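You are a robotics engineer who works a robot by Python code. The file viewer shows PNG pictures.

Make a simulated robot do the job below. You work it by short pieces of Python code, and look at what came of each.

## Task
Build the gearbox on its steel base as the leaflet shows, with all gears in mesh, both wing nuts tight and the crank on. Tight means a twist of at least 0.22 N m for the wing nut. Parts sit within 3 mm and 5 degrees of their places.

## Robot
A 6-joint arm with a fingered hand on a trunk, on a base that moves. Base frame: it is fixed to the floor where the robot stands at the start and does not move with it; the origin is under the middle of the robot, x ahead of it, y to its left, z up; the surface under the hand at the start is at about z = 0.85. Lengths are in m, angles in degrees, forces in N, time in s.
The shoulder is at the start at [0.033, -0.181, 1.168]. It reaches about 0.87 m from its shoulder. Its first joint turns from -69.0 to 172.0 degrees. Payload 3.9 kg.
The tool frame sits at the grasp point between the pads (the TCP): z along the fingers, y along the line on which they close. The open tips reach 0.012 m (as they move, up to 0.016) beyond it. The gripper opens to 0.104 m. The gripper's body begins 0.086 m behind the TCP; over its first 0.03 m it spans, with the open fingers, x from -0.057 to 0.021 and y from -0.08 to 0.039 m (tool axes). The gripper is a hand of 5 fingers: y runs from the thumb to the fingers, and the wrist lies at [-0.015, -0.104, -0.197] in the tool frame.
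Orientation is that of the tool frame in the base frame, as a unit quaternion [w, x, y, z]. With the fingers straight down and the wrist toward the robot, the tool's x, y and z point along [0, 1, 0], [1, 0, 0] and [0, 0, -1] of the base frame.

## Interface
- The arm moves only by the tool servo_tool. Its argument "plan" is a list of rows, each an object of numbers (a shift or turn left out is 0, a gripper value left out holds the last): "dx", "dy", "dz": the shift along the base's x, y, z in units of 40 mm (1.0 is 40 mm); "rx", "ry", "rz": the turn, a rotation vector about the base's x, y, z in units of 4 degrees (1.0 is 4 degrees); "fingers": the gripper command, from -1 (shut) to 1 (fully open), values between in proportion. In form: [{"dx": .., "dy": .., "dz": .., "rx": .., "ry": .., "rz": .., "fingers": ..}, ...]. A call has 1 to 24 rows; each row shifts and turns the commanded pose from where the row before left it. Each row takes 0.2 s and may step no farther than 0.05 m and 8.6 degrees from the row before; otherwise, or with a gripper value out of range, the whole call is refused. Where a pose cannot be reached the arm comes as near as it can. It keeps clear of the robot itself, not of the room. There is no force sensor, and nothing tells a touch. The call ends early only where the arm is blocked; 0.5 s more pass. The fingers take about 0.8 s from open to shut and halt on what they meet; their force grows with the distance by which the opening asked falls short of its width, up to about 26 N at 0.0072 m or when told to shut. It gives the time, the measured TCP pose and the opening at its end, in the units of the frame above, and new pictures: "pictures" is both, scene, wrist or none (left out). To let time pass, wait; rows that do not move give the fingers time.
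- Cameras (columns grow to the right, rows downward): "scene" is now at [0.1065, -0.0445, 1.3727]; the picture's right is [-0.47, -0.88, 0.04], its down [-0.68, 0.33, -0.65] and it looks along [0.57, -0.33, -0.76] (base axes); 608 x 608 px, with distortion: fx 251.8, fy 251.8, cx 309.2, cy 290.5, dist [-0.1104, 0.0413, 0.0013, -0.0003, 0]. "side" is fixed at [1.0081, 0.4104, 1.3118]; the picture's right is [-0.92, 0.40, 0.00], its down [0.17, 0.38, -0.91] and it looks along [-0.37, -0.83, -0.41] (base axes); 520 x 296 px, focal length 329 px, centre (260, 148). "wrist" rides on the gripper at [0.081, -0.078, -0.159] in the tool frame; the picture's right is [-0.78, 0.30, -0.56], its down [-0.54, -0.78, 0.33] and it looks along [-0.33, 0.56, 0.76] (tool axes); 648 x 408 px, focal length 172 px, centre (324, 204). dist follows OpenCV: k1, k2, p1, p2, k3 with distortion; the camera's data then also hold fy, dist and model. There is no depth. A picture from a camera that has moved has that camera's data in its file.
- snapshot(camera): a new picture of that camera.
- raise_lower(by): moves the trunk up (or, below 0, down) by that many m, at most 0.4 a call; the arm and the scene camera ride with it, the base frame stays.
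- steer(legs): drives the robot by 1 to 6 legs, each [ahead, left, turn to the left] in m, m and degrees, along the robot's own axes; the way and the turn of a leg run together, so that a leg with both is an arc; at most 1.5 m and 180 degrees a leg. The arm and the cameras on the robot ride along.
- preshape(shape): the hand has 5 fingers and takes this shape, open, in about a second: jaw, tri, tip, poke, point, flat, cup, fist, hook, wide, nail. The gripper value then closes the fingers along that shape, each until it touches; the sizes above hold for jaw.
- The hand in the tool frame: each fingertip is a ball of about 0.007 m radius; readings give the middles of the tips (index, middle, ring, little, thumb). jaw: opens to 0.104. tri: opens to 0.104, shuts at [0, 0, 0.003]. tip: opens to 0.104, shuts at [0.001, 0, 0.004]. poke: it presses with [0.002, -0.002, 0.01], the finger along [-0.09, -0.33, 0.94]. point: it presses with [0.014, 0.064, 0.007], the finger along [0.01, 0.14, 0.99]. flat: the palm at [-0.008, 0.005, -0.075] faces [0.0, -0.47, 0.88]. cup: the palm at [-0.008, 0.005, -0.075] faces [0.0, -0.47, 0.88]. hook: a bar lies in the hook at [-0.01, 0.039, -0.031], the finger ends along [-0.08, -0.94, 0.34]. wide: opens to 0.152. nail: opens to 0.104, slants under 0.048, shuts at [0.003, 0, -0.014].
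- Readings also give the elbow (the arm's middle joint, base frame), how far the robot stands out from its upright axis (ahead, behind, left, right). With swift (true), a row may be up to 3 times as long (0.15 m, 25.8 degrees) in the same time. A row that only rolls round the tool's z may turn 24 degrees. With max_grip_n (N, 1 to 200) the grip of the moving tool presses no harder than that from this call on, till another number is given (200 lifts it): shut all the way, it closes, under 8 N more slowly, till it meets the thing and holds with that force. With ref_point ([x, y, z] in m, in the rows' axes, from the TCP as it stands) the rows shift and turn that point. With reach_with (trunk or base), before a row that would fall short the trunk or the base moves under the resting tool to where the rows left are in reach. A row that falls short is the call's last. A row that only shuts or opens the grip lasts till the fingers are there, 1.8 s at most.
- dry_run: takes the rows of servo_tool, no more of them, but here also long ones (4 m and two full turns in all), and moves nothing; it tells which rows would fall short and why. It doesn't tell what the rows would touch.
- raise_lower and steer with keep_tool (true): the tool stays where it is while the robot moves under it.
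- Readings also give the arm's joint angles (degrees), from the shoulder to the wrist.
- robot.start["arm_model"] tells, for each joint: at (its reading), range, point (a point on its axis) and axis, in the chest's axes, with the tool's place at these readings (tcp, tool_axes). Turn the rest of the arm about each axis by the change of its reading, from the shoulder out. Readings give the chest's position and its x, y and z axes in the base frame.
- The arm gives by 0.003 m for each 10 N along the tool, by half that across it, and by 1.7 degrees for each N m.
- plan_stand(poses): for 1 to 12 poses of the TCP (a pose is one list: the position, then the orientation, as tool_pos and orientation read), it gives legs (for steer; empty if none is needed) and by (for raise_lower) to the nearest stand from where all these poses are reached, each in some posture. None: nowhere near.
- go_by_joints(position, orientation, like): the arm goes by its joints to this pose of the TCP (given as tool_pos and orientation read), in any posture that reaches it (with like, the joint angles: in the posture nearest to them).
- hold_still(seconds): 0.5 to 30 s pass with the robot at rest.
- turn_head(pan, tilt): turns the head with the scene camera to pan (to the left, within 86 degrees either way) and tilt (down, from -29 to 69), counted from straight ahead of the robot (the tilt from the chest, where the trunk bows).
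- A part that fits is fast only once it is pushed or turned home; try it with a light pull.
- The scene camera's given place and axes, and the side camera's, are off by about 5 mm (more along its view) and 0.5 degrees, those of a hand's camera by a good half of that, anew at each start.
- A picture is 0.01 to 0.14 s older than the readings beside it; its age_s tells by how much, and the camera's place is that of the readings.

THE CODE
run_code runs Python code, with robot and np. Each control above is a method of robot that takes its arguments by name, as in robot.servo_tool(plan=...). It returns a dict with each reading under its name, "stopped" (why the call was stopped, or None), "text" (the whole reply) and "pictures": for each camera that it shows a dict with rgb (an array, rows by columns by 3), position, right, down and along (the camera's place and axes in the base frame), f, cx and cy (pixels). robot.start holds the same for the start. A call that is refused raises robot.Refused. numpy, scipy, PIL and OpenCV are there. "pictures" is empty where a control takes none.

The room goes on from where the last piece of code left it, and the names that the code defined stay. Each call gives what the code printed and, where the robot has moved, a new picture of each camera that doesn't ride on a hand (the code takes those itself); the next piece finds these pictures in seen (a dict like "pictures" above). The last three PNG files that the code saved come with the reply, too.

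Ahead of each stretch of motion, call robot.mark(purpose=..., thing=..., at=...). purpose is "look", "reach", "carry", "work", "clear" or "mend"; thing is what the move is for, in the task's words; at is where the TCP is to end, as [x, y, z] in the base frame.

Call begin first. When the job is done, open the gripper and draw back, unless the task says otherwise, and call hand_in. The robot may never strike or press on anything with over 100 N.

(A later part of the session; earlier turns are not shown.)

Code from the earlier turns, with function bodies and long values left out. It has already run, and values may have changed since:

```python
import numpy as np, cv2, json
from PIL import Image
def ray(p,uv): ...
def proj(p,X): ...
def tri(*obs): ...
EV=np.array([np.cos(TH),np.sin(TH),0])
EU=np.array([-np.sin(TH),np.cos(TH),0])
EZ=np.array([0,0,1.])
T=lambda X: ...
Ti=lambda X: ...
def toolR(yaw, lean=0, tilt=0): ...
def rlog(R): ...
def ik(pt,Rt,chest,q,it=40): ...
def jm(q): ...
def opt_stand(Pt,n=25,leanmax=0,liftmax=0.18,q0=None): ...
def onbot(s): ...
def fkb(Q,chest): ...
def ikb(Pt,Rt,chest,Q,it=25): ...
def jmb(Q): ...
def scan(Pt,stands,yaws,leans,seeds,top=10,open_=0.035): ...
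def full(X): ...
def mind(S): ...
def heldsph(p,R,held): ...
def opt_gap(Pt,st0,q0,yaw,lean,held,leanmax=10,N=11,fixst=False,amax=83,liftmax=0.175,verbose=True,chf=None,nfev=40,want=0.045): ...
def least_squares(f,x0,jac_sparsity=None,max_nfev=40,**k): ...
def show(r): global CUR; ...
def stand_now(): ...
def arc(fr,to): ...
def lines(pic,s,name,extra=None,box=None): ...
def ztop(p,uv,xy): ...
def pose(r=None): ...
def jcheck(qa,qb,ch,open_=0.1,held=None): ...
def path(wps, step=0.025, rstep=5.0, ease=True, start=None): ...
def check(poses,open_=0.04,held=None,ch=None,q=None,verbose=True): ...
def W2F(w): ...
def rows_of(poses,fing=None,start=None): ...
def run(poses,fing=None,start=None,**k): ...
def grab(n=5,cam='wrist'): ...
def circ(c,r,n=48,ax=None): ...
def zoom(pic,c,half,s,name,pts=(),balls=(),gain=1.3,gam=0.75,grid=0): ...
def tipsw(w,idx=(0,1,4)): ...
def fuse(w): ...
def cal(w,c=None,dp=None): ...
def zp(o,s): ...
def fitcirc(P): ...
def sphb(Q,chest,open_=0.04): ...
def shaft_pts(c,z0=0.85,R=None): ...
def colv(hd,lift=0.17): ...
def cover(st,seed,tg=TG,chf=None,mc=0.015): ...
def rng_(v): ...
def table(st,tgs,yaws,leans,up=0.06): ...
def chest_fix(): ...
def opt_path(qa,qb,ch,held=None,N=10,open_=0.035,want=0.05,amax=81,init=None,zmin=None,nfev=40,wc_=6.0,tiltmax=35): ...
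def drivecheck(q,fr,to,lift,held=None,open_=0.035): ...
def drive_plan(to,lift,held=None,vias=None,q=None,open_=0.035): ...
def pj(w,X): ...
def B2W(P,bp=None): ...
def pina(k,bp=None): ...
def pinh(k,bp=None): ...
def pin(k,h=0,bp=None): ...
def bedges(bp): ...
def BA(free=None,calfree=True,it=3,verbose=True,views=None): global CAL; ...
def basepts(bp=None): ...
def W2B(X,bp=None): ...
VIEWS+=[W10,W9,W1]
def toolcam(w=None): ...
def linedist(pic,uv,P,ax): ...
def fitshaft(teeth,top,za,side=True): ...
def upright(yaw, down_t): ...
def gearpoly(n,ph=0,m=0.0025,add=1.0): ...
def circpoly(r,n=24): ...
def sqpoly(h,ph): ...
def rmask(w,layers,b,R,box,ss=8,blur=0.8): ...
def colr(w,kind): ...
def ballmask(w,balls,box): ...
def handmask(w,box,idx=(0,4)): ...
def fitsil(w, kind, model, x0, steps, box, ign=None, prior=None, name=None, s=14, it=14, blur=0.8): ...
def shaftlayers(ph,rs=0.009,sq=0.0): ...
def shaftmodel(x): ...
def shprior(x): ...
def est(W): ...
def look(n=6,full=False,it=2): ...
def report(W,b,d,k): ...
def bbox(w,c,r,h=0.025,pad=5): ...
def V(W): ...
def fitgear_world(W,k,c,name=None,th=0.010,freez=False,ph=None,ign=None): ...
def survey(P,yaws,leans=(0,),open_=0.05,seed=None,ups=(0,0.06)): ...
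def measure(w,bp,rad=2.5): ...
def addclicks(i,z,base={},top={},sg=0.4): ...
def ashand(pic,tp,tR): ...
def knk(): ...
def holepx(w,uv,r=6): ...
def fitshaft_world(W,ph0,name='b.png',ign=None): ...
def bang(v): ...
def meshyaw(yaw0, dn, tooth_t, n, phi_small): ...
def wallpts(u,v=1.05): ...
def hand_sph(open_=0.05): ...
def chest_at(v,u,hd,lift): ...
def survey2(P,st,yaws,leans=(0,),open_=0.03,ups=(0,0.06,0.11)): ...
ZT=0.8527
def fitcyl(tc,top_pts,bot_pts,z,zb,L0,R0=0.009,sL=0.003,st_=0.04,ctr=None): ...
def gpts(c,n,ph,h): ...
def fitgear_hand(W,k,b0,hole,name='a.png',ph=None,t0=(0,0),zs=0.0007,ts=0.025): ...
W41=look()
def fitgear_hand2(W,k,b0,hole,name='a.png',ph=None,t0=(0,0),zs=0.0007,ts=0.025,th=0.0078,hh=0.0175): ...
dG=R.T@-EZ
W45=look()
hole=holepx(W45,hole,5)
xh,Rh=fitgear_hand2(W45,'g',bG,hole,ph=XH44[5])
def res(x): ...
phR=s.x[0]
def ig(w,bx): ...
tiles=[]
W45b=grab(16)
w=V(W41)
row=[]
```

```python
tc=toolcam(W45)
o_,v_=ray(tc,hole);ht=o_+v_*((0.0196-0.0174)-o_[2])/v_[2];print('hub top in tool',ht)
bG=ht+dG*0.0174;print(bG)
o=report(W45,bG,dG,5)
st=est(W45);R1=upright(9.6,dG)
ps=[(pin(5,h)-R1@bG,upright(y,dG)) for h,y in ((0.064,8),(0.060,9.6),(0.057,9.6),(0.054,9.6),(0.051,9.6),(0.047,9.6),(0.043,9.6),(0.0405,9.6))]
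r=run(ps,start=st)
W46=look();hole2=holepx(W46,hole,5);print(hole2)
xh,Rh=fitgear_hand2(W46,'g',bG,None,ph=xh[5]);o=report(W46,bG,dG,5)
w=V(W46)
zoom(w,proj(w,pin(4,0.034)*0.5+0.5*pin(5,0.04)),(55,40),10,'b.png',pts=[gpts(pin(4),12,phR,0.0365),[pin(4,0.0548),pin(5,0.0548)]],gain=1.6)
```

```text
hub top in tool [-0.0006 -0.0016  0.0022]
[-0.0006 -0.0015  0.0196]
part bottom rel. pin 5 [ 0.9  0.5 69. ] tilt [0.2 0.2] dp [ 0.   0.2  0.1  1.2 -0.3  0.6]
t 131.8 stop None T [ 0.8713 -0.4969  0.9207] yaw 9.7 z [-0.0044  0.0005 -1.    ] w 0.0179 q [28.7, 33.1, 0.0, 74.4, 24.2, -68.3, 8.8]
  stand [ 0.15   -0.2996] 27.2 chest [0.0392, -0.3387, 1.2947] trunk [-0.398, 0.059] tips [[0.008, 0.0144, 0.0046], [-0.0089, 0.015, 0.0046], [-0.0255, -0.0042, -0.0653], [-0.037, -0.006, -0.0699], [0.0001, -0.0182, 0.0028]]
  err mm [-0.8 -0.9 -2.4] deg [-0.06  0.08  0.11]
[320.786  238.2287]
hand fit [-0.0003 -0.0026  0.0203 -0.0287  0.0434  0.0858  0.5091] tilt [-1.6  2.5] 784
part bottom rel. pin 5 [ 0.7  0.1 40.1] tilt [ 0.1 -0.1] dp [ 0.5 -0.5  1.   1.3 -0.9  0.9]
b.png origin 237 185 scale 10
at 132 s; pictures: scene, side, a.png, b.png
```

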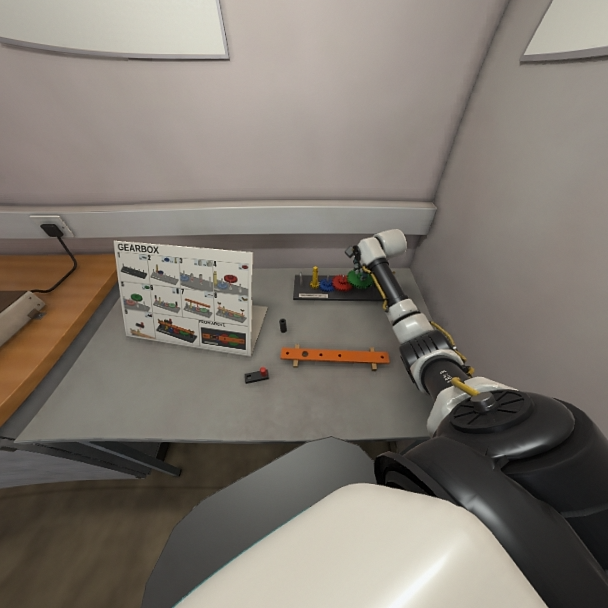

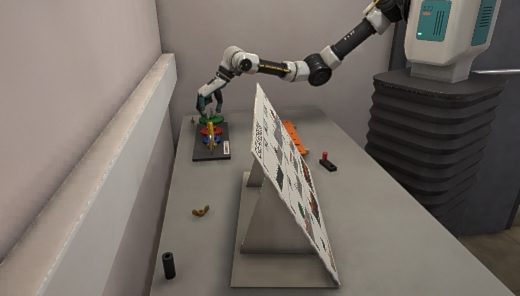

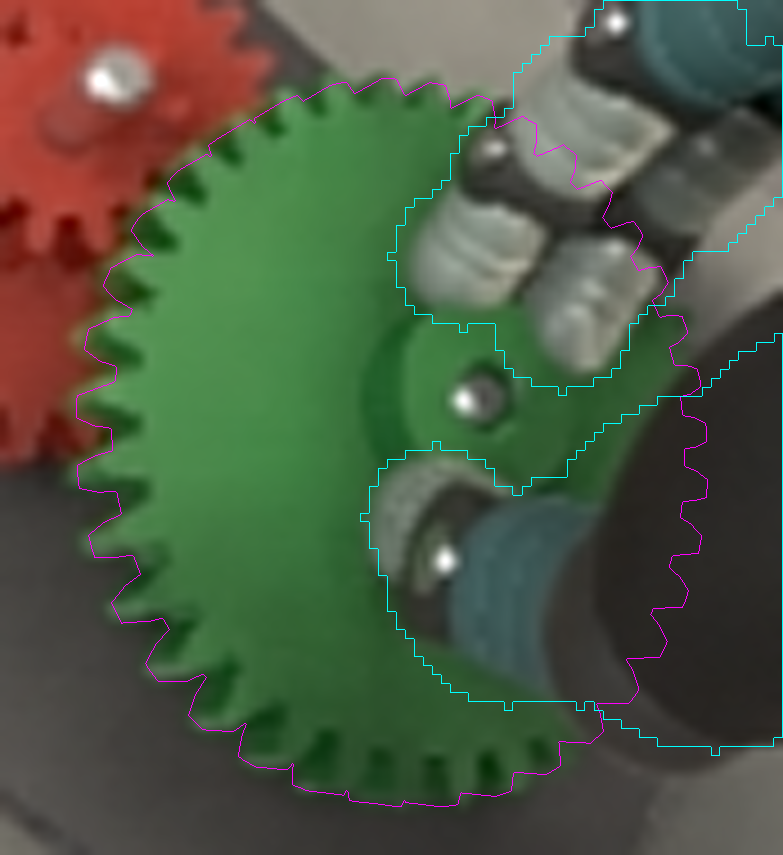

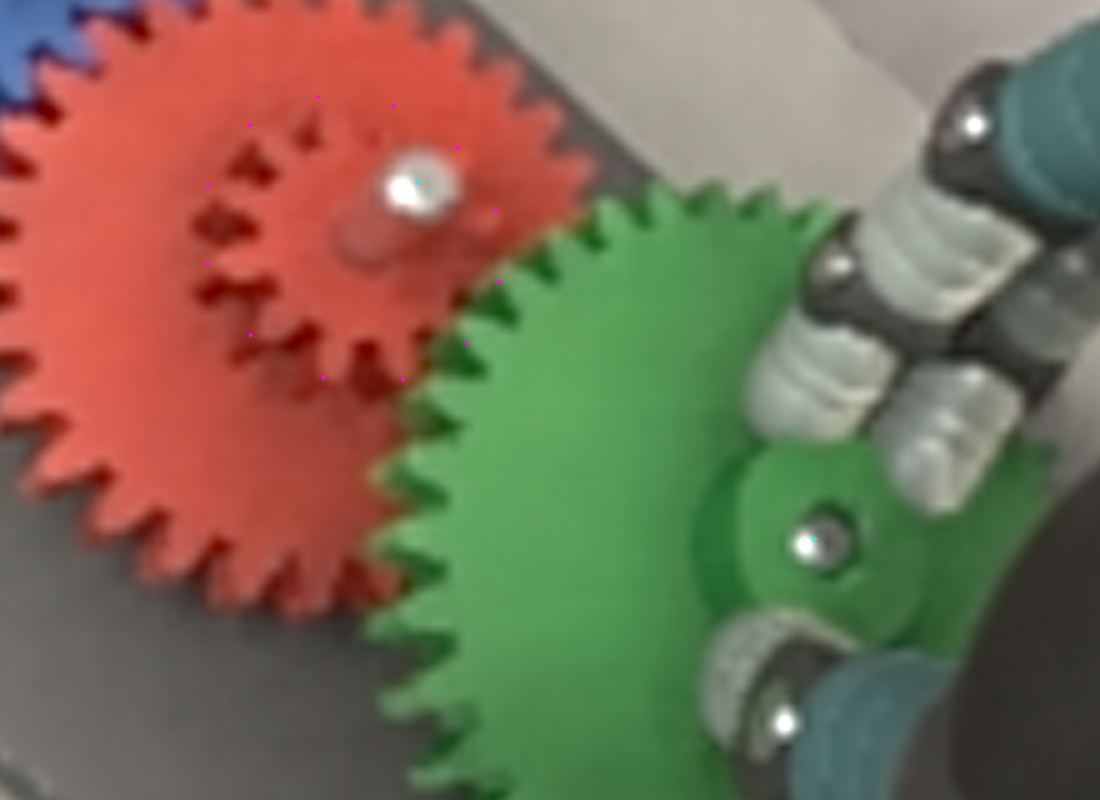

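```python
st=est(W46);R1=upright(9.6,dG)
ps=[(pin(5,h)-R1@bG,R1) for h in (0.0375,0.035,0.032,0.029,0.027,0.0258)]
r=run(ps,start=st)
W47=look();o=report(W47,bG,dG,5)
w=V(W47)
zoom(w,proj(w,pin(4,0.034)*0.5+0.5*pin(5,0.04)),(55,40),10,'b.png',pts=[circ(pin(5,0.026+0.0175),0.013),[pin(4,0.0548),pin(5,0.0548)]],gain=1.6)
```

```text
t 133.2 stop None T [ 0.8707 -0.4967  0.911 ] yaw 9.6 z [-0.0028 -0.0006 -1.    ] w 0.0178 q [28.1, 32.4, 0.0, 73.3, 23.6, -66.5, 8.6]
  stand [ 0.15   -0.2996] 27.2 chest [0.039, -0.3388, 1.2947] trunk [-0.398, 0.059] tips [[0.008, 0.0144, 0.0046], [-0.0089, 0.015, 0.0046], [-0.0255, -0.0042, -0.0653], [-0.037, -0.006, -0.0699], [-0.001, -0.0177, 0.0032]]
  err mm [-1.4 -0.8  2.6] deg [-0.12 -0.01  0.02]
part bottom rel. pin 5 [ 0.3 -0.8 28.7] tilt [0.1 0.1] dp [ 0.8 -0.   0.7  1.6 -0.9  0.2]
b.png origin 241 182 scale 10
at 133 s; pictures: scene, side, b.png
```

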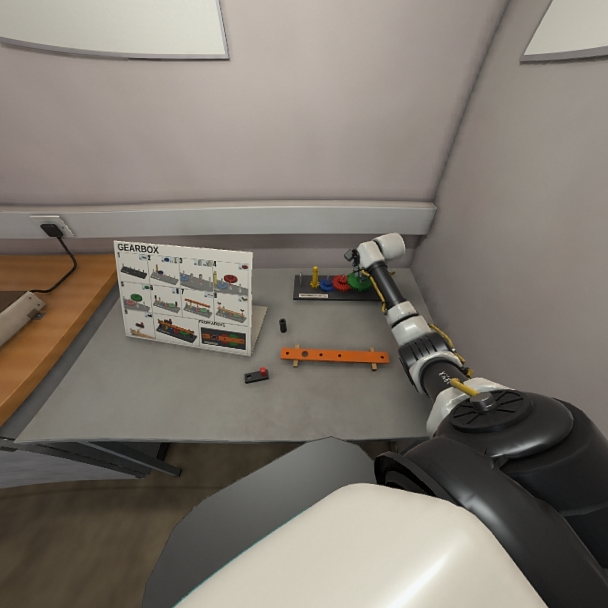

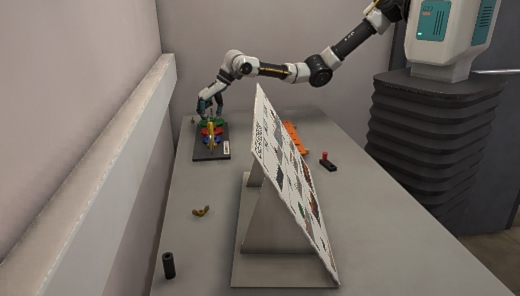

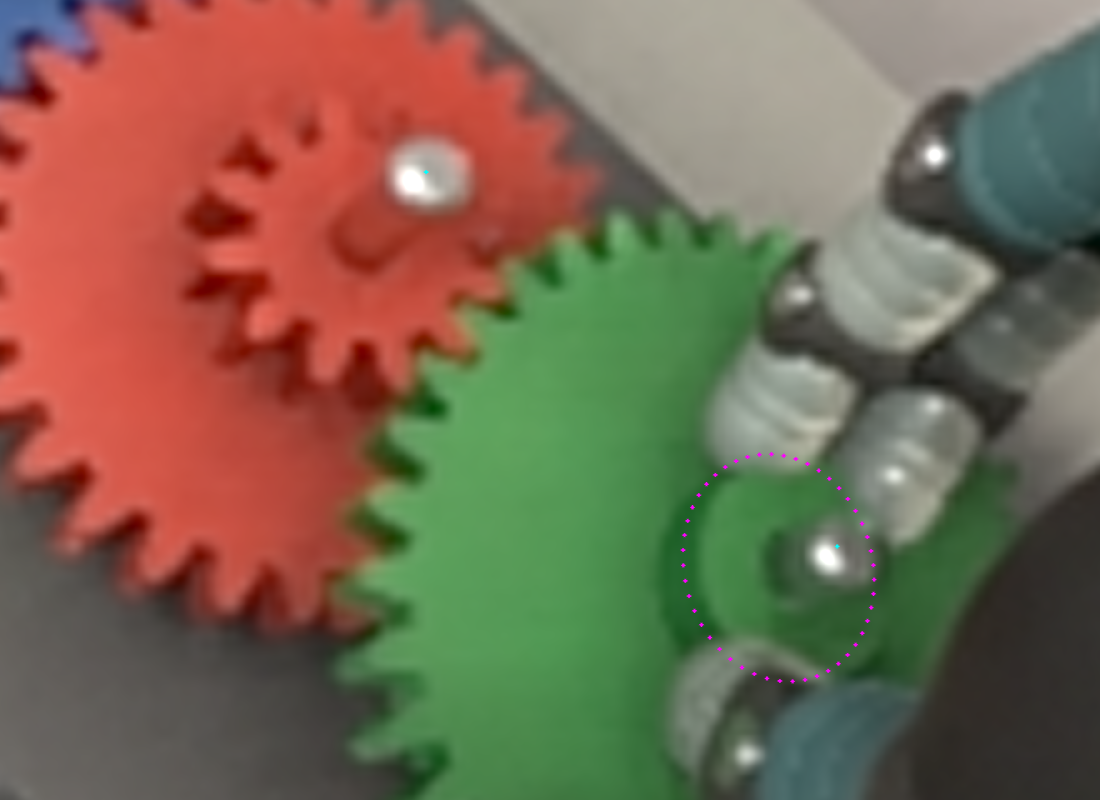

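```python
s1=Ti([0.695,-0.236,ZT])
tiles=[];ids=[]
for i,Wv in enumerate(VIEWS):
    wv=V(Wv);uv=proj(wv,s1+EZ*0.03);d=np.linalg.norm(wv['position']-s1)
    if 30<uv[0]<620 and 30<uv[1]<380 and d<0.33 and (s1-wv['position'])@wv['along']>0:
        ids.append(i);print(i,uv.round(1),round(d,3),T(wv['position']).round(3))
for i in ids[-6:]:
    wv=V(VIEWS[i]);uv=proj(wv,s1+EZ*0.03)
    z=zoom(wv,uv,(28,28),8,None,pts=[circ(s1+EZ*0.05,0.009,24),circ(s1,0.009,24)],gain=1.6);cv2.putText(z,str(i),(5,20),0,0.7,(255,255,0),2);tiles.append(z)
while len(tiles)%3:tiles.append(tiles[0]*0)
Image.fromarray(np.vstack([np.hstack(tiles[i:i+3]) for i in range(0,len(tiles),3)])).save('a.png')
survey(s1+EZ*0.048,[10,20,30,40,50,60],[0,-8],0.04)
survey(pin(6,0.048),[-10,0,10,20,30,40],[0],0.02,ups=(0,0.08))
```

```text
3 [ 52.8 330.7] 0.317 [ 0.776 -0.271  1.157]
20 [ 88.7 305.6] 0.309 [ 0.763 -0.273  1.152]
21 [ 88.  303.7] 0.311 [ 0.763 -0.277  1.153]
34 [216.7 208.2] 0.218 [ 0.64  -0.263  1.062]
35 [224.4 199.4] 0.192 [ 0.639 -0.259  1.035]
36 [223.2 197.5] 0.192 [ 0.639 -0.261  1.034]
10 0 [17, -13, 0, 98, -23, -78, 14] e0.000 leaf 44 | [22, -14, 0, 104, -24, -88, 11] e0.000 leaf 42
20 0 [16, -10, 0, 100, -14, -79, 4] e0.000 leaf 44 | [21, -11, 0, 106, -15, -89, 3] e0.000 leaf 39
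30 0 [17, -7, 0, 102, -5, -81, -4] e0.000 leaf 45 | [22, -8, 0, 107, -5, -91, -5] e0.000 leaf 37
40 0 [17, -3, 0, 102, 5, -83, -12] e0.000 leaf 45 | [22, -4, 0, 108, 4, -93, -11] e0.000 leaf 34
50 0 [18, 0, 0, 102, 14, -85, -20] e0.000 leaf 43 | [23, 0, 0, 108, 14, -95, -18] e0.000 leaf 32
60 0 [20, 3, 0, 101, 22, -87, -28] e0.000 leaf 40 | [24, 3, 0, 106, 23, -97, -24] e0.000 leaf 27
10 -8 [18, -16, 0, 94, -33, -77, 12] e0.000 leaf 32 | [23, -18, 0, 100, -34, -86, 7] e0.000 leaf 32
20 -8 [17, -14, 0, 97, -25, -77, 1] e0.000 leaf 33 | [22, -16, 0, 103, -26, -87, -2] e0.000 leaf 30
30 -8 [17, -12, 0, 100, -16, -78, -8] e0.000 leaf 34 | [22, -13, 0, 105, -17, -88, -11] e0.000 leaf 28
40 -8 [17, -9, 0, 102, -7, -80, -17] e0.000 leaf 35 | [21, -10, 0, 107, -8, -90, -18] e0.000 leaf 26
50 -8 [17, -5, 0, 103, 3, -82, -25] e0.000 leaf 34 | [22, -6, 0, 108, 2, -92, -25] e0.000 leaf 26
60 -8 [18, -2, 0, 103, 12, -85, -33] e0.000 leaf 33 | [22, -2, 0, 108, 12, -95, -31] e0.000 leaf 24
-10 0 [25, 36, 0, 72, 16, -67, 29] e0.000 duct 98 | [29, 40, 0, 80, 19, -79, 29] e0.000 duct 87
0 0 [25, 38, 0, 73, 24, -65, 18] e0.000 duct 98 | [28, 43, 0, 81, 28, -75, 20] e0.000 duct 89
10 0 [25, 41, 0, 72, 34, -63, 6] e0.000 duct 95 | [28, 45, 0, 80, 37, -73, 9] e0.000 wallR 86
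20 0 [26, 42, 0, 69, 43, -63, -8] e0.000 duct 92 | [29, 47, 0, 77, 45, -72, -3] e0.000 wallR 80
30 0 [29, 43, 0, 65, 51, -65, -22] e0.000 duct 88 | [32, 48, 0, 73, 53, -74, -16] e0.000 wallR 79
40 0 [34, 43, 0, 58, 57, -68, -37] e0.000 wallR 75 | [36, 48, 0, 68, 58, -77, -29] e0.000 wallR 75
at 133 s; pictures: a.png
```

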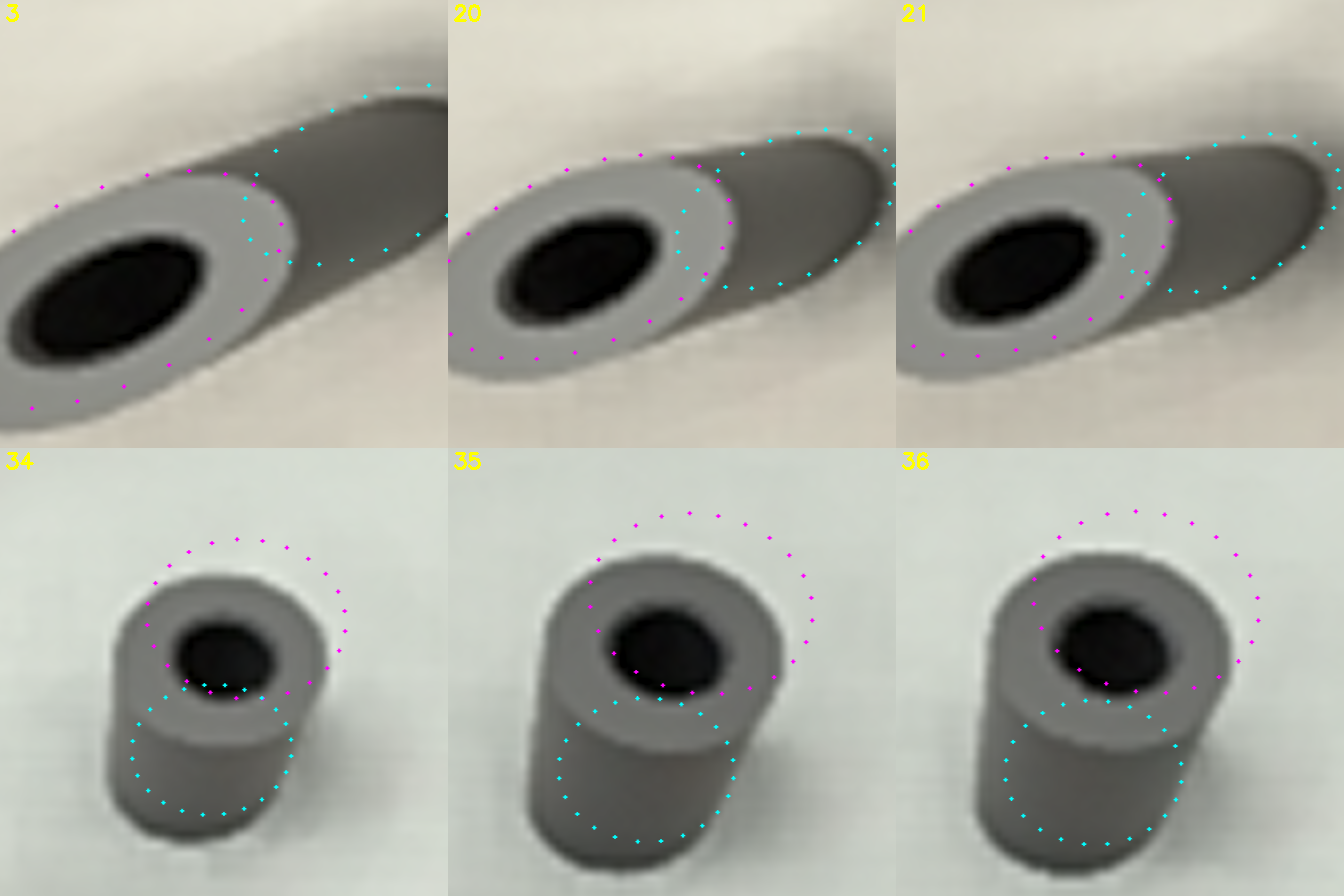

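```python
obs=[]
for i,cen in ((3,(106,301)),(20,(578,270)),(21,(1016,268)),(34,(222,660)),(35,(665,652)),(36,(1111,650))):
    wv=V(VIEWS[i]);uv=proj(wv,s1+EZ*0.03);u=(cen[0]%448,cen[1]%448);obs.append((wv,zp((int(uv[0]-28),int(uv[1]-28)),8)(*u)))
X,rs=tri(*obs);print(T(X),X[2]-ZT,rs)
s1=X.copy();s1[2]=ZT;HS=X[2]-ZT
tiles=[]
for i in (20,34,36):
    wv=V(VIEWS[i]);uv=proj(wv,s1+EZ*0.03)
    tiles.append(zoom(wv,uv,(28,28),8,None,pts=[circ(s1+EZ*HS,0.010,24),circ(s1,0.010,24),circ(s1+EZ*HS,0.0045,24)],gain=1.6))
Image.fromarray(np.hstack(tiles)).save('a.png')
```

```text
[ 0.6918 -0.2357  0.8956] 0.04290033073906441 [array([-0.2, -0.1]), array([-0.3, -0. ]), array([0.2, 0. ]), array([-0.4, -0.1]), array([0.4, 0.1]), array([0.3, 0.2])]
at 133 s; pictures: a.png
```

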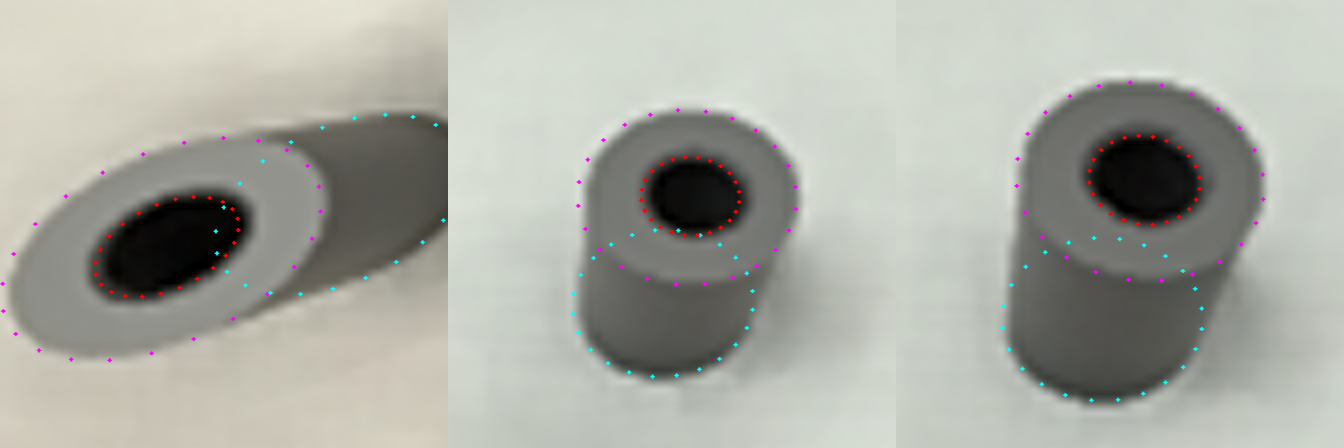

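```python
p,R=est(W47)
robot.mark(purpose='clear',thing='green gear',at=[float(x) for x in p+EZ*0.045])
r=robot.servo_tool(plan=[dict(fingers=W2F(0.042))]);show(r)
W48=look();w=V(W48)
zoom(w,proj(w,pin(4,0.034)*0.3+0.7*pin(5,0.04)),(45,35),12,'b.png',pts=[circ(pin(5,0.026+0.0175),0.013),circ(pin(5,0.026+0.0075),0.013),[pin(4,0.0548),pin(5,0.0548)]],gain=1.6)
print((W48['dp']*1000).round(1))
```

```text
t 134.7 stop None T [ 0.8708 -0.4957  0.9099] yaw 9.9 z [ 0.0017 -0.0011 -1.    ] w 0.0394 q [28.1, 32.3, 0.0, 73.1, 23.7, -66.3, 8.5]
  stand [ 0.15   -0.2995] 27.2 chest [0.0371, -0.339, 1.2949] trunk [-0.398, 0.059] tips [[0.0085, 0.0276, 0.0052], [-0.0088, 0.0262, 0.0022], [-0.0242, -0.0068, -0.0599], [-0.0358, -0.0075, -0.0648], [0.0014, -0.0185, 0.0009]]
b.png origin 261 194 scale 12
[ 0.1  0.1  0.6  1.8 -0.7 -0.3]
at 135 s; pictures: scene, side, b.png
```

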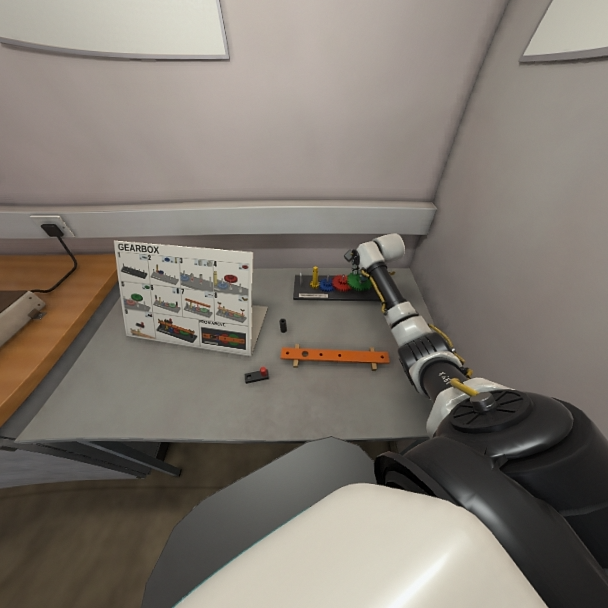

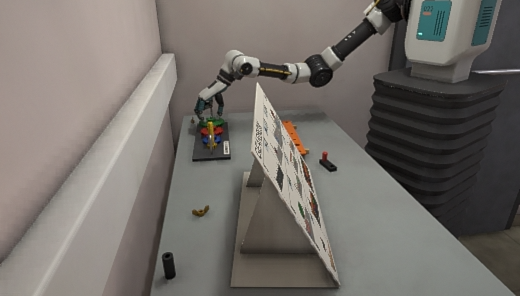

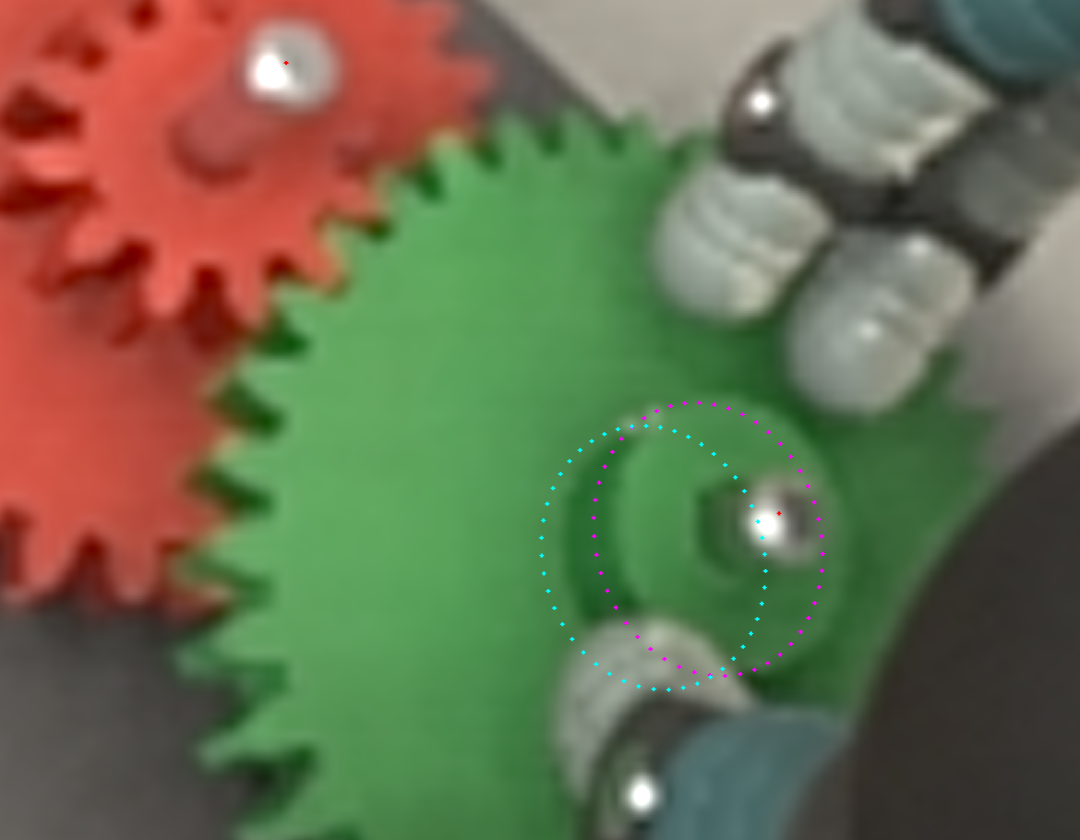

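```python
st=est(W48);p,R=st
Rs=toolR(16);ps1=s1+EZ*(HS+0.022)-Rs@[0,0.001,0]
ps=path([(p+EZ*0.010,R),(p+EZ*0.034,R),(p+EZ*0.055-EV*0.025+EU*0.02,R),(ps1+EZ*0.028+EV*0.02-EU*0.04,Rs),(ps1,Rs)],step=[0.008,0.016,0.025,0.04,0.022],start=st)
Q,e,c=check(ps,0.042)
robot.mark(purpose='reach',thing='black sleeve',at=[float(x) for x in ps1-EZ*0.024])
r=run(ps,fing=W2F(0.042),start=st)
W49=look();w=V(W49);print((W49['dp']*1000).round(1))
zoom(w,proj(w,s1+EZ*0.03),(40,35),12,'a.png',pts=[circ(s1+EZ*HS,0.010,24),circ(s1,0.010,24)],gain=1.6)
Image.fromarray(W49['rgb']).resize((1296,816),Image.BICUBIC).save('b.png')
```

```text
rows 16 ikerr 0.0000 jm 11 maxdq 7 alpha -12..34 elb min 73 |j6| min 67 {'leaf': 0.042, 'duct': 0.084} end [ 17. -12.   0. 102. -18. -82.   7.]
t 138.6 stop None T [ 0.6969 -0.2479  0.9263] yaw 15.6 z [-0.0025  0.0037 -1.    ] w 0.0415 q [17.5, -9.4, 0.0, 103.8, -15.6, -83.9, 7.8]
  stand [ 0.15   -0.2996] 27.2 chest [0.0374, -0.3357, 1.2957] trunk [-0.398, 0.059] tips [[0.0094, 0.0273, 0.0038], [-0.0089, 0.0277, 0.0047], [-0.0257, -0.0065, -0.0551], [-0.036, -0.008, -0.0617], [0.0001, -0.0291, 0.0035]]
  err mm [  6.1 -12.    8.7] deg [ 0.21  0.14 -0.38]
[0. 0. 0. 0. 0. 0.]
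a.png origin 253 203 scale 12
at 139 s; pictures: scene, side, a.png, b.png
```

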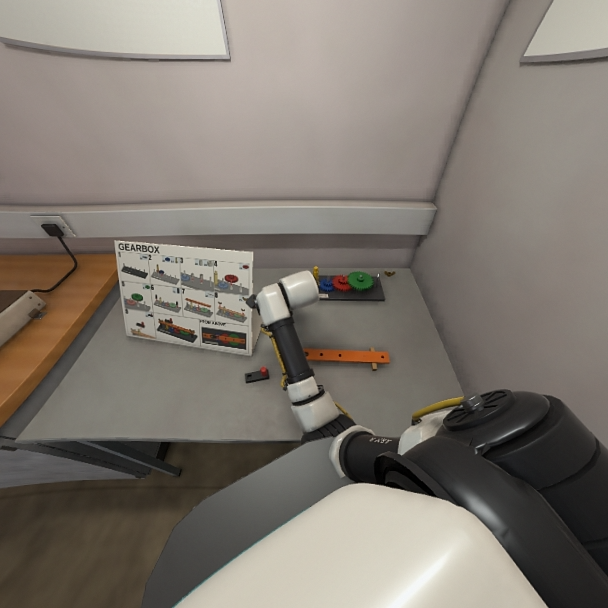

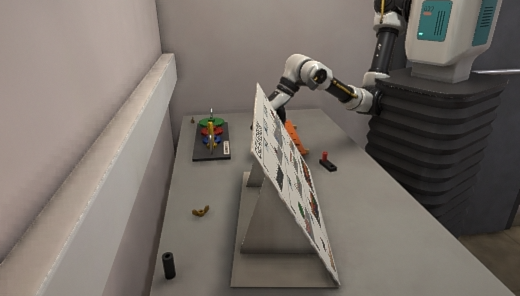

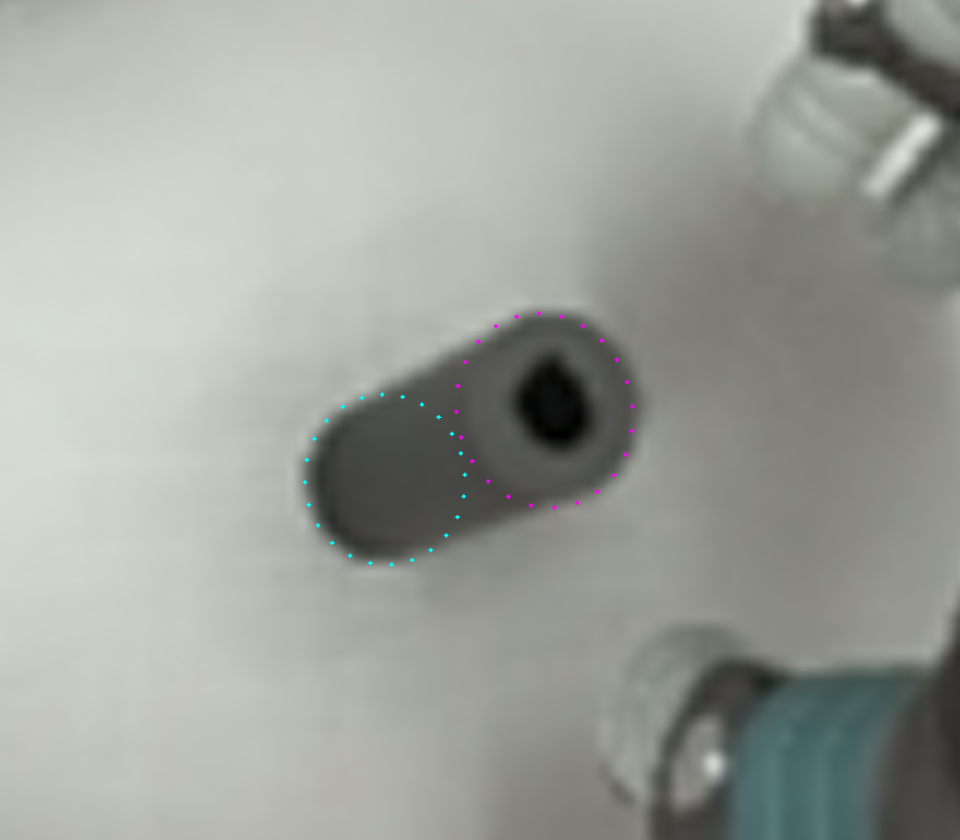

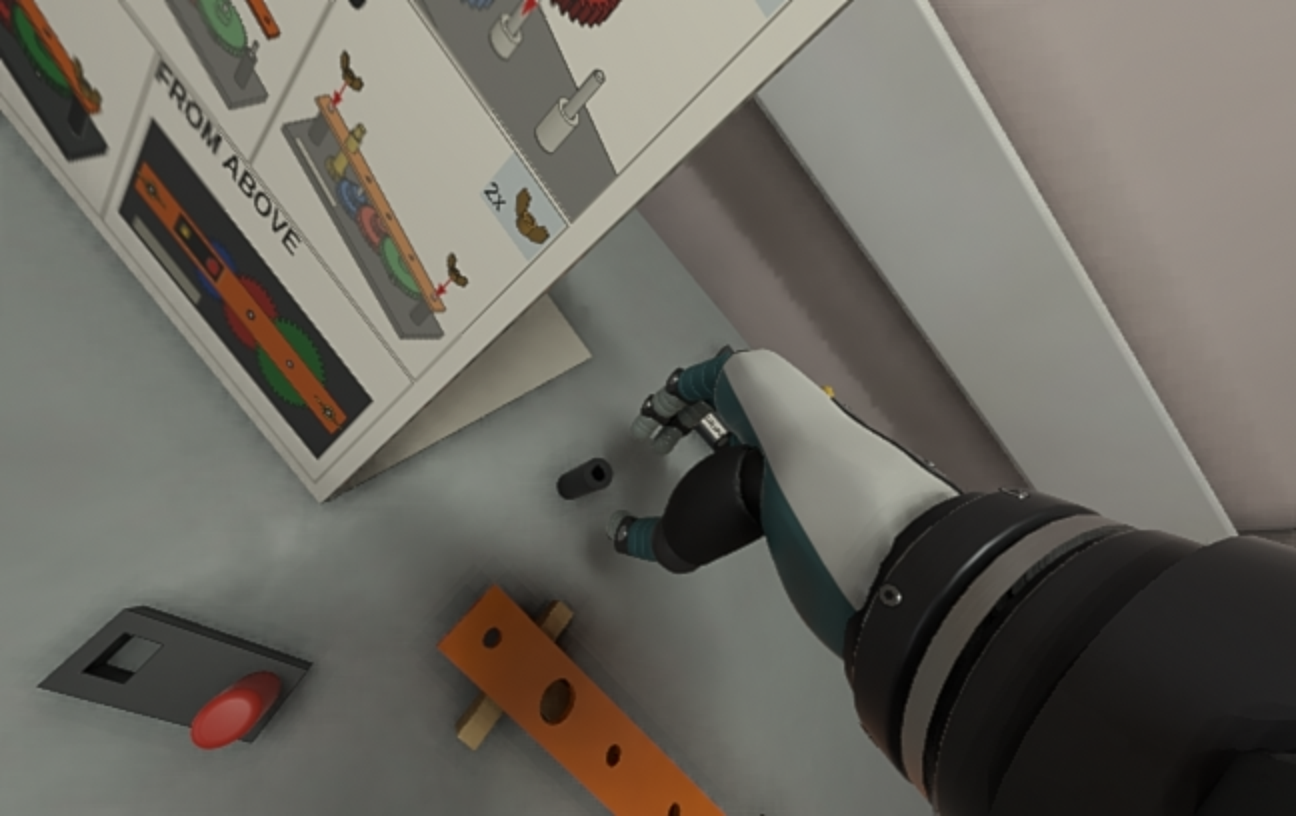

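```python
print(r['text'])
st=est(W49)
for yw,ln in ((16,0),(30,0),(40,0),(50,0),(30,6)):
    Rs=toolR(yw,ln);pg=s1+EZ*(HS-0.002)-Rs@[0,0.001,0]
    ps=path([(pg+EZ*0.022,Rs),(pg,Rs)],step=[0.015,0.01],start=st)
    d=robot.dry_run(plan=rows_of(ps,None,st));print(yw,ln,d['text'][:400])
    check(ps,0.042)
```

```text
time: 138.6
tool_pos: [0.6068, -0.423, 0.9263]
orientation: [-0.002, 0.705, 0.709, 0.001]
width: 0.0415
shape: tri
fingertips: [[0.0094, 0.0273, 0.0038], [-0.0089, 0.0277, 0.0047], [-0.0257, -0.0065, -0.0551], [-0.036, -0.008, -0.0617], [0.0001, -0.0291, 0.0035]]
joint angles: [17.5, -9.4, 0.0, 103.8, -15.6, -83.9, 7.8]
elbow: [0.2215, -0.426, 0.9933]
out of reach, approached as far as the arm can: row 15 (row 15: the arm would meet the robot's body; short by 0.01 m and 0.0 degrees)
joints allow a turn about the tool's z of: [0.0, -100.0]
trunk travel left (down, up): [-0.398, 0.059]
robot x, y, heading: [0.0656, -0.3286, 11.9]
stands out: [0.575, 0.289, 0.284, 0.291]
chest position: [0.0374, -0.3357, 1.2957]
chest axes: [[0.9793, 0.2023, -0.0111], [-0.2023, 0.9793, 0.0017], [0.0112, 0.0006, 0.9999]]
head pan, tilt: [-28.0, 45.0]
16 0 would fall short: row 1, 2 (row 1: the arm would meet the robot's body; short by 0.008 m and 0.0 degrees; the last pose is in reach with the trunk moved by -0.2 m; with reach_with the robot looks for a place from which the rows are in reach)
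fingertips at the last pose, as now bent (base frame): [[0.632, -0.399, 0.889], [0.632, -0.417, 0.889], [0.598, -0.434, 0.948], [0.597, -0.445, 0.955], [0.575
rows 5 ikerr 0.0000 jm 11 maxdq 2 alpha -12..-11 elb min 100 |j6| min 78 {'leaf': 0.042} end [ 15. -11.   0. 100. -17. -78.   8.]
30 0 every row is in reach
fingertips at the last pose, as now bent (base frame): [[0.629, -0.393, 0.889], [0.634, -0.411, 0.889], [0.604, -0.435, 0.948], [0.606, -0.446, 0.955], [0.576, -0.416, 0.89]]
rows 7 ikerr 0.0000 jm 14 maxdq 4 alpha -9..-7 elb min 102 |j6| min 80 {'leaf': 0.043} end [ 15.  -7.   0. 102.  -4. -80.  -4.]
40 0 every row is in reach
fingertips at the last pose, as now bent (base frame): [[0.626, -0.389, 0.889], [0.634, -0.406, 0.889], [0.609, -0.435, 0.948], [0.612, -0.445, 0.955], [0.578, -0.422, 0.89]]
rows 9 ikerr 0.0000 jm 14 maxdq 4 alpha -9..-3 elb min 103 |j6| min 82 {'leaf': 0.04} end [ 16.  -3.   0. 103.   5. -82. -12.]
50 0 every row is in reach
fingertips at the last pose, as now bent (base frame): [[0.622, -0.386, 0.889], [0.633, -0.401, 0.889], [0.613, -0.434, 0.948], [0.619, -0.443, 0.955], [0.581, -0.426, 0.89]]
rows 12 ikerr 0.0000 jm 14 maxdq 4 alpha -9..0 elb min 102 |j6| min 84 {'leaf': 0.037} end [ 17.   0.   0. 102.  14. -84. -20.]
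30 6 every row is in reach
fingertips at the last pose, as now bent (base frame): [[0.629, -0.393, 0.89], [0.634, -0.41, 0.888], [0.605, -0.44, 0.945], [0.608, -0.452, 0.951], [0.576, -0.416, 0.89]]
rows 7 ikerr 0.0000 jm 14 maxdq 6 alpha -9..-3 elb min 103 |j6| min 81 {'leaf': 0.048} end [ 15.  -3.   0. 103.   4. -81.  -0.]
at 139 s; pictures: scene, side
```

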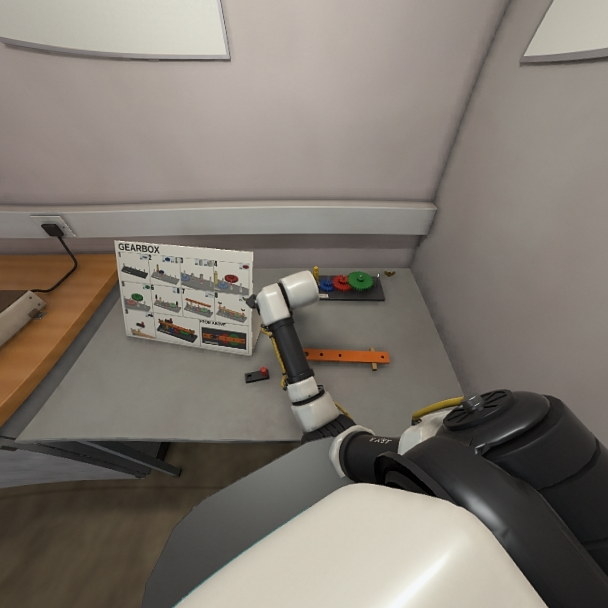

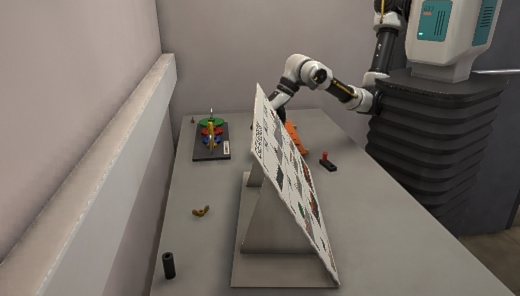

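```python
def dry(ps,st=None,fing=None):
    rows=rows_of(ps,fing,st)
    if len(rows)>24:
        k=int(np.ceil(len(ps)/24));ps2=ps[k-1::k];
        if ps2[-1] is not ps[-1]:ps2=ps2[:23]+[ps[-1]]
        rows=rows_of(ps2,None,st)
    t=robot.dry_run(plan=rows)['text'].split('\n')[0];print('dry:',t[:300]);return t.startswith('every row')
X,rs=tri(*obs,(V(W49),zp((253,203),12)(552,404)));print(T(X),X[2]-ZT,rs)
s1=X.copy();s1[2]=ZT;HS=X[2]-ZT
st=est(W49);Rs=toolR(34);pg=s1+EZ*(HS-0.0035)-Rs@[0,0.001,0]
ps=path([(pg+EZ*0.021,toolR(31)),(pg+EZ*0.012,Rs),(pg,Rs)],step=[0.012,0.008,0.007],start=st)
if dry(ps,st):
    r=run(ps,fing=W2F(0.040),start=st)
    W50=look();w=V(W50);p,R=est(W50);print('top in tool',R.T@(s1+EZ*HS-p))
    zoom(w,proj(w,s1+EZ*0.03),(40,35),12,'a.png',pts=[circ(s1+EZ*HS,0.010,24),circ(s1,0.010,24)],gain=1.6)
```

```text
[ 0.6919 -0.2357  0.896 ] 0.04325741893150392 [array([-0.3, -0.1]), array([-0.3, -0. ]), array([0.2, 0.1]), array([-0.3, -0.2]), array([ 0.6, -0.1]), array([ 0.4, -0. ]), array([-0.3,  0.3])]
dry: every row is in reach
t 140.7 stop None T [ 0.6907 -0.2353  0.8928] yaw 34.1 z [-0.007  -0.0017 -1.    ] w 0.0402 q [15.7, -5.5, 0.0, 101.8, -1.0, -80.4, -7.6]
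  stand [ 0.15   -0.2996] 27.2 chest [0.0375, -0.3359, 1.2957] trunk [-0.398, 0.059] tips [[0.009, 0.0275, 0.0037], [-0.0091, 0.0272, 0.0034], [-0.0257, -0.0065, -0.0551], [-0.036, -0.008, -0.0617], [-0.0005, -0.0272, 0.0032]]
  err mm [-0.4  1.   0.3] deg [-0.1  0.4  0.1]
top in tool [-0.0009  0.0012 -0.0032]
a.png origin 277 202 scale 12
at 141 s; pictures: scene, side, a.png
```

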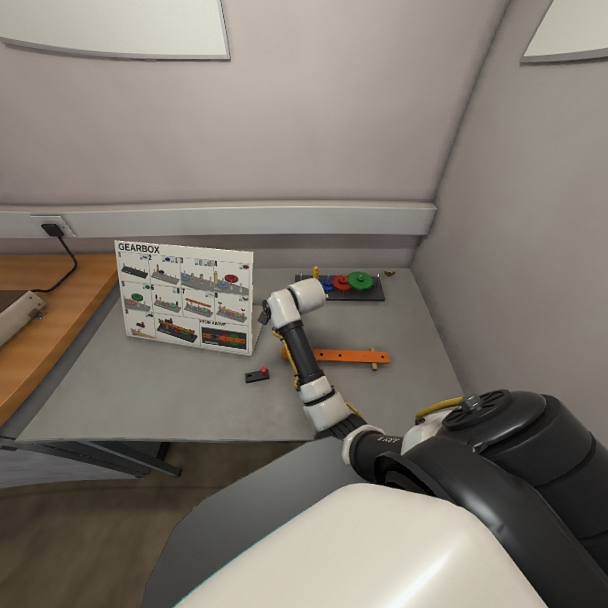

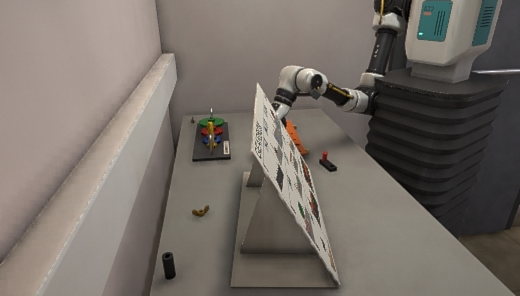

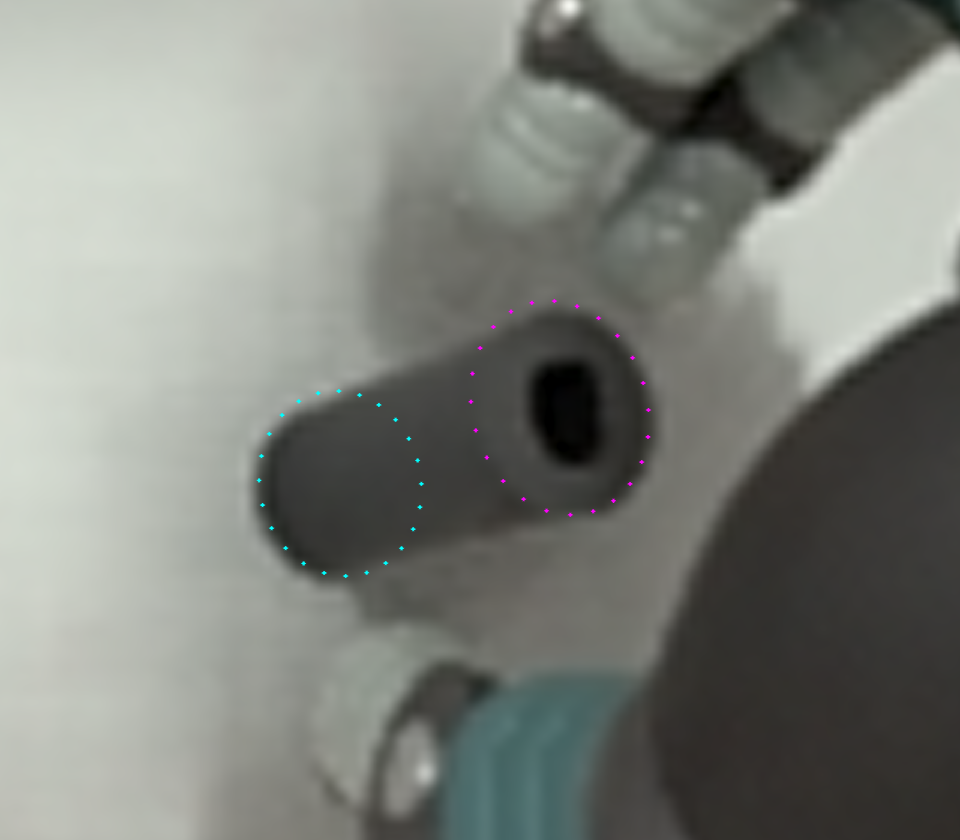

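```python
st=est(W50);p,R=st
pg=p+R@[-0.0011,0,0]+EZ*0.001
r=run([(pg,R),(pg,R)],fing=[W2F(0.030),-1],start=st,max_grip_n=9)
W51=look();w=V(W51);p,R=est(W51);print('top in tool',R.T@(s1+EZ*HS-p))
zoom(w,proj(w,s1+EZ*0.03),(40,35),12,'a.png',pts=[circ(s1+EZ*0.0445,0.010,24),circ(s1-EZ*0.001,0.010,24)],gain=1.6)
```

```text
t 142.3 stop None T [ 0.6905 -0.235   0.8928] yaw 33.9 z [-0.0051 -0.0024 -1.    ] w 0.0151 q [15.8, -5.5, 0.0, 101.9, -1.0, -80.6, -7.5]
  stand [ 0.15   -0.2996] 27.2 chest [0.0375, -0.3359, 1.2957] trunk [-0.398, 0.059] tips [[0.009, 0.012, 0.0047], [-0.0091, 0.0113, 0.0044], [-0.0249, -0.0069, -0.057], [-0.0366, -0.0077, -0.0637], [0.0005, -0.0158, 0.0017]]
  err mm [-0.5  1.5 -0.9] deg [-0.03 -0.02 -0.13]
top in tool [-0.0003  0.0005 -0.0029]
a.png origin 276 202 scale 12
at 142 s; pictures: scene, side, a.png
```

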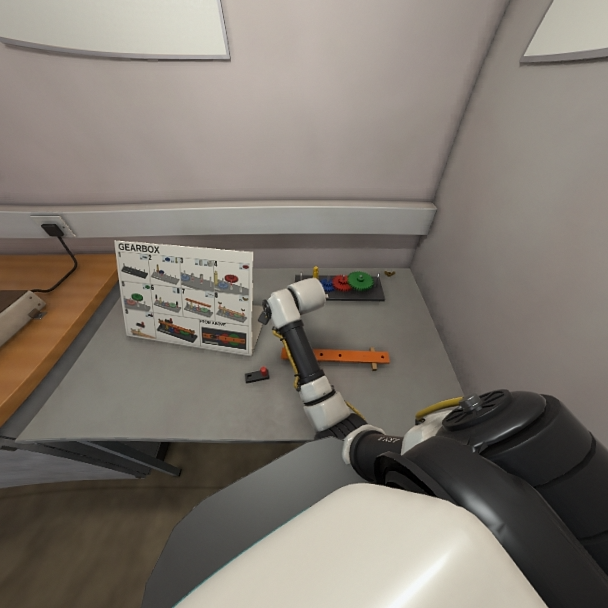

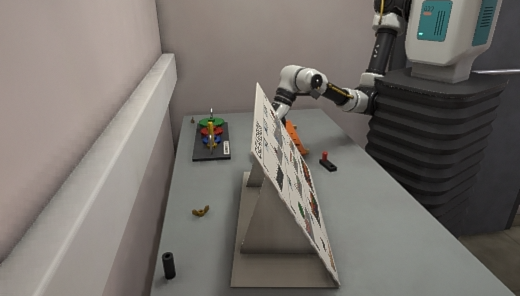

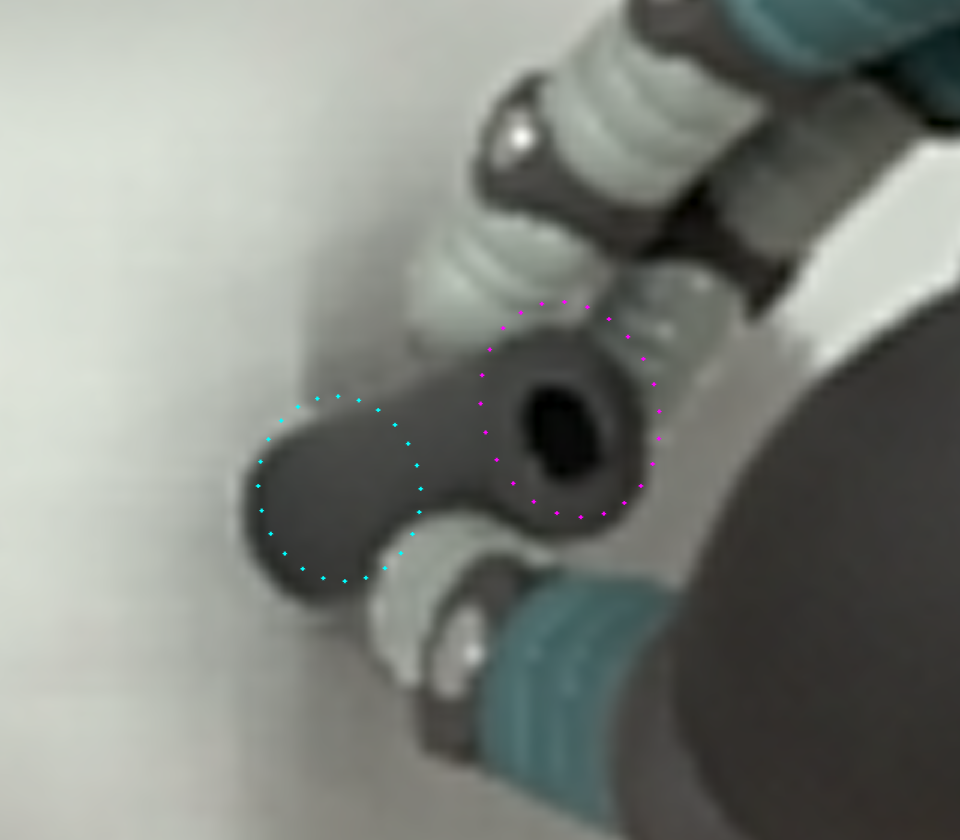

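```python
st=est(W51);p,R=st
dS=R.T@-EZ;bS=np.array([0,-0.0015,0.041])
R1=upright(-16,dS);pe=pin(6,0.080)-R1@bS
robot.mark(purpose='carry',thing='black sleeve',at=[float(x) for x in pin(6,0.002)-R1@bS])
ps=path([(p+EZ*0.012,R),(p+EZ*0.05+EV*0.012-EU*0.04,upright(29,dS)),(pe+EZ*0.008-EV*0.04+EU*0.055,upright(-8,dS)),(pe,R1)],step=[0.009,0.025,0.038,0.022],rstep=6,start=st)
check(ps,0.02)
if dry(ps,st):
    r=run(ps,start=st)
    W52=look(8);w=V(W52);print((W52['dp']*1000).round(1))
    tc=toolcam(W52)
    zoom(w,(312,240),(36,30),14,'a.png',gain=2.0,pts=[circ(pin(6,0.0679),0.004,12),circ(pin(6,0.0),0.004,12)])
    Image.fromarray(W52['rgb']).resize((1296,816),Image.BICUBIC).save('b.png')
```

```text
rows 17 ikerr 0.0000 jm 18 maxdq 6 alpha -5..38 elb min 78 |j6| min 79 {'leaf': 0.043, 'duct': 0.086} end [ 30.  38.   0.  78.  14. -79.  33.]
dry: every row is in reach
t 146.2 stop None T [ 0.8704 -0.559   0.9827] yaw -15.9 z [-0.0071  0.0043 -1.    ] w 0.0124 q [29.9, 37.7, 0.0, 78.6, 13.8, -79.5, 33.6]
  stand [ 0.15   -0.2996] 27.2 chest [0.0391, -0.3389, 1.2953] trunk [-0.398, 0.059] tips [[0.0083, 0.011, 0.0027], [-0.0091, 0.0113, 0.0044], [-0.0246, -0.0031, -0.065], [-0.0372, -0.0059, -0.0701], [0.0008, -0.0159, 0.0036]]
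  err mm [-0.2 -0.3 -1.3] deg [0.13 0.13 0.12]
[ 0.  -0.1 -0.3 -0.2  0.2  0.2]
a.png origin 276 210 scale 14
at 146 s; pictures: scene, side, a.png, b.png
```

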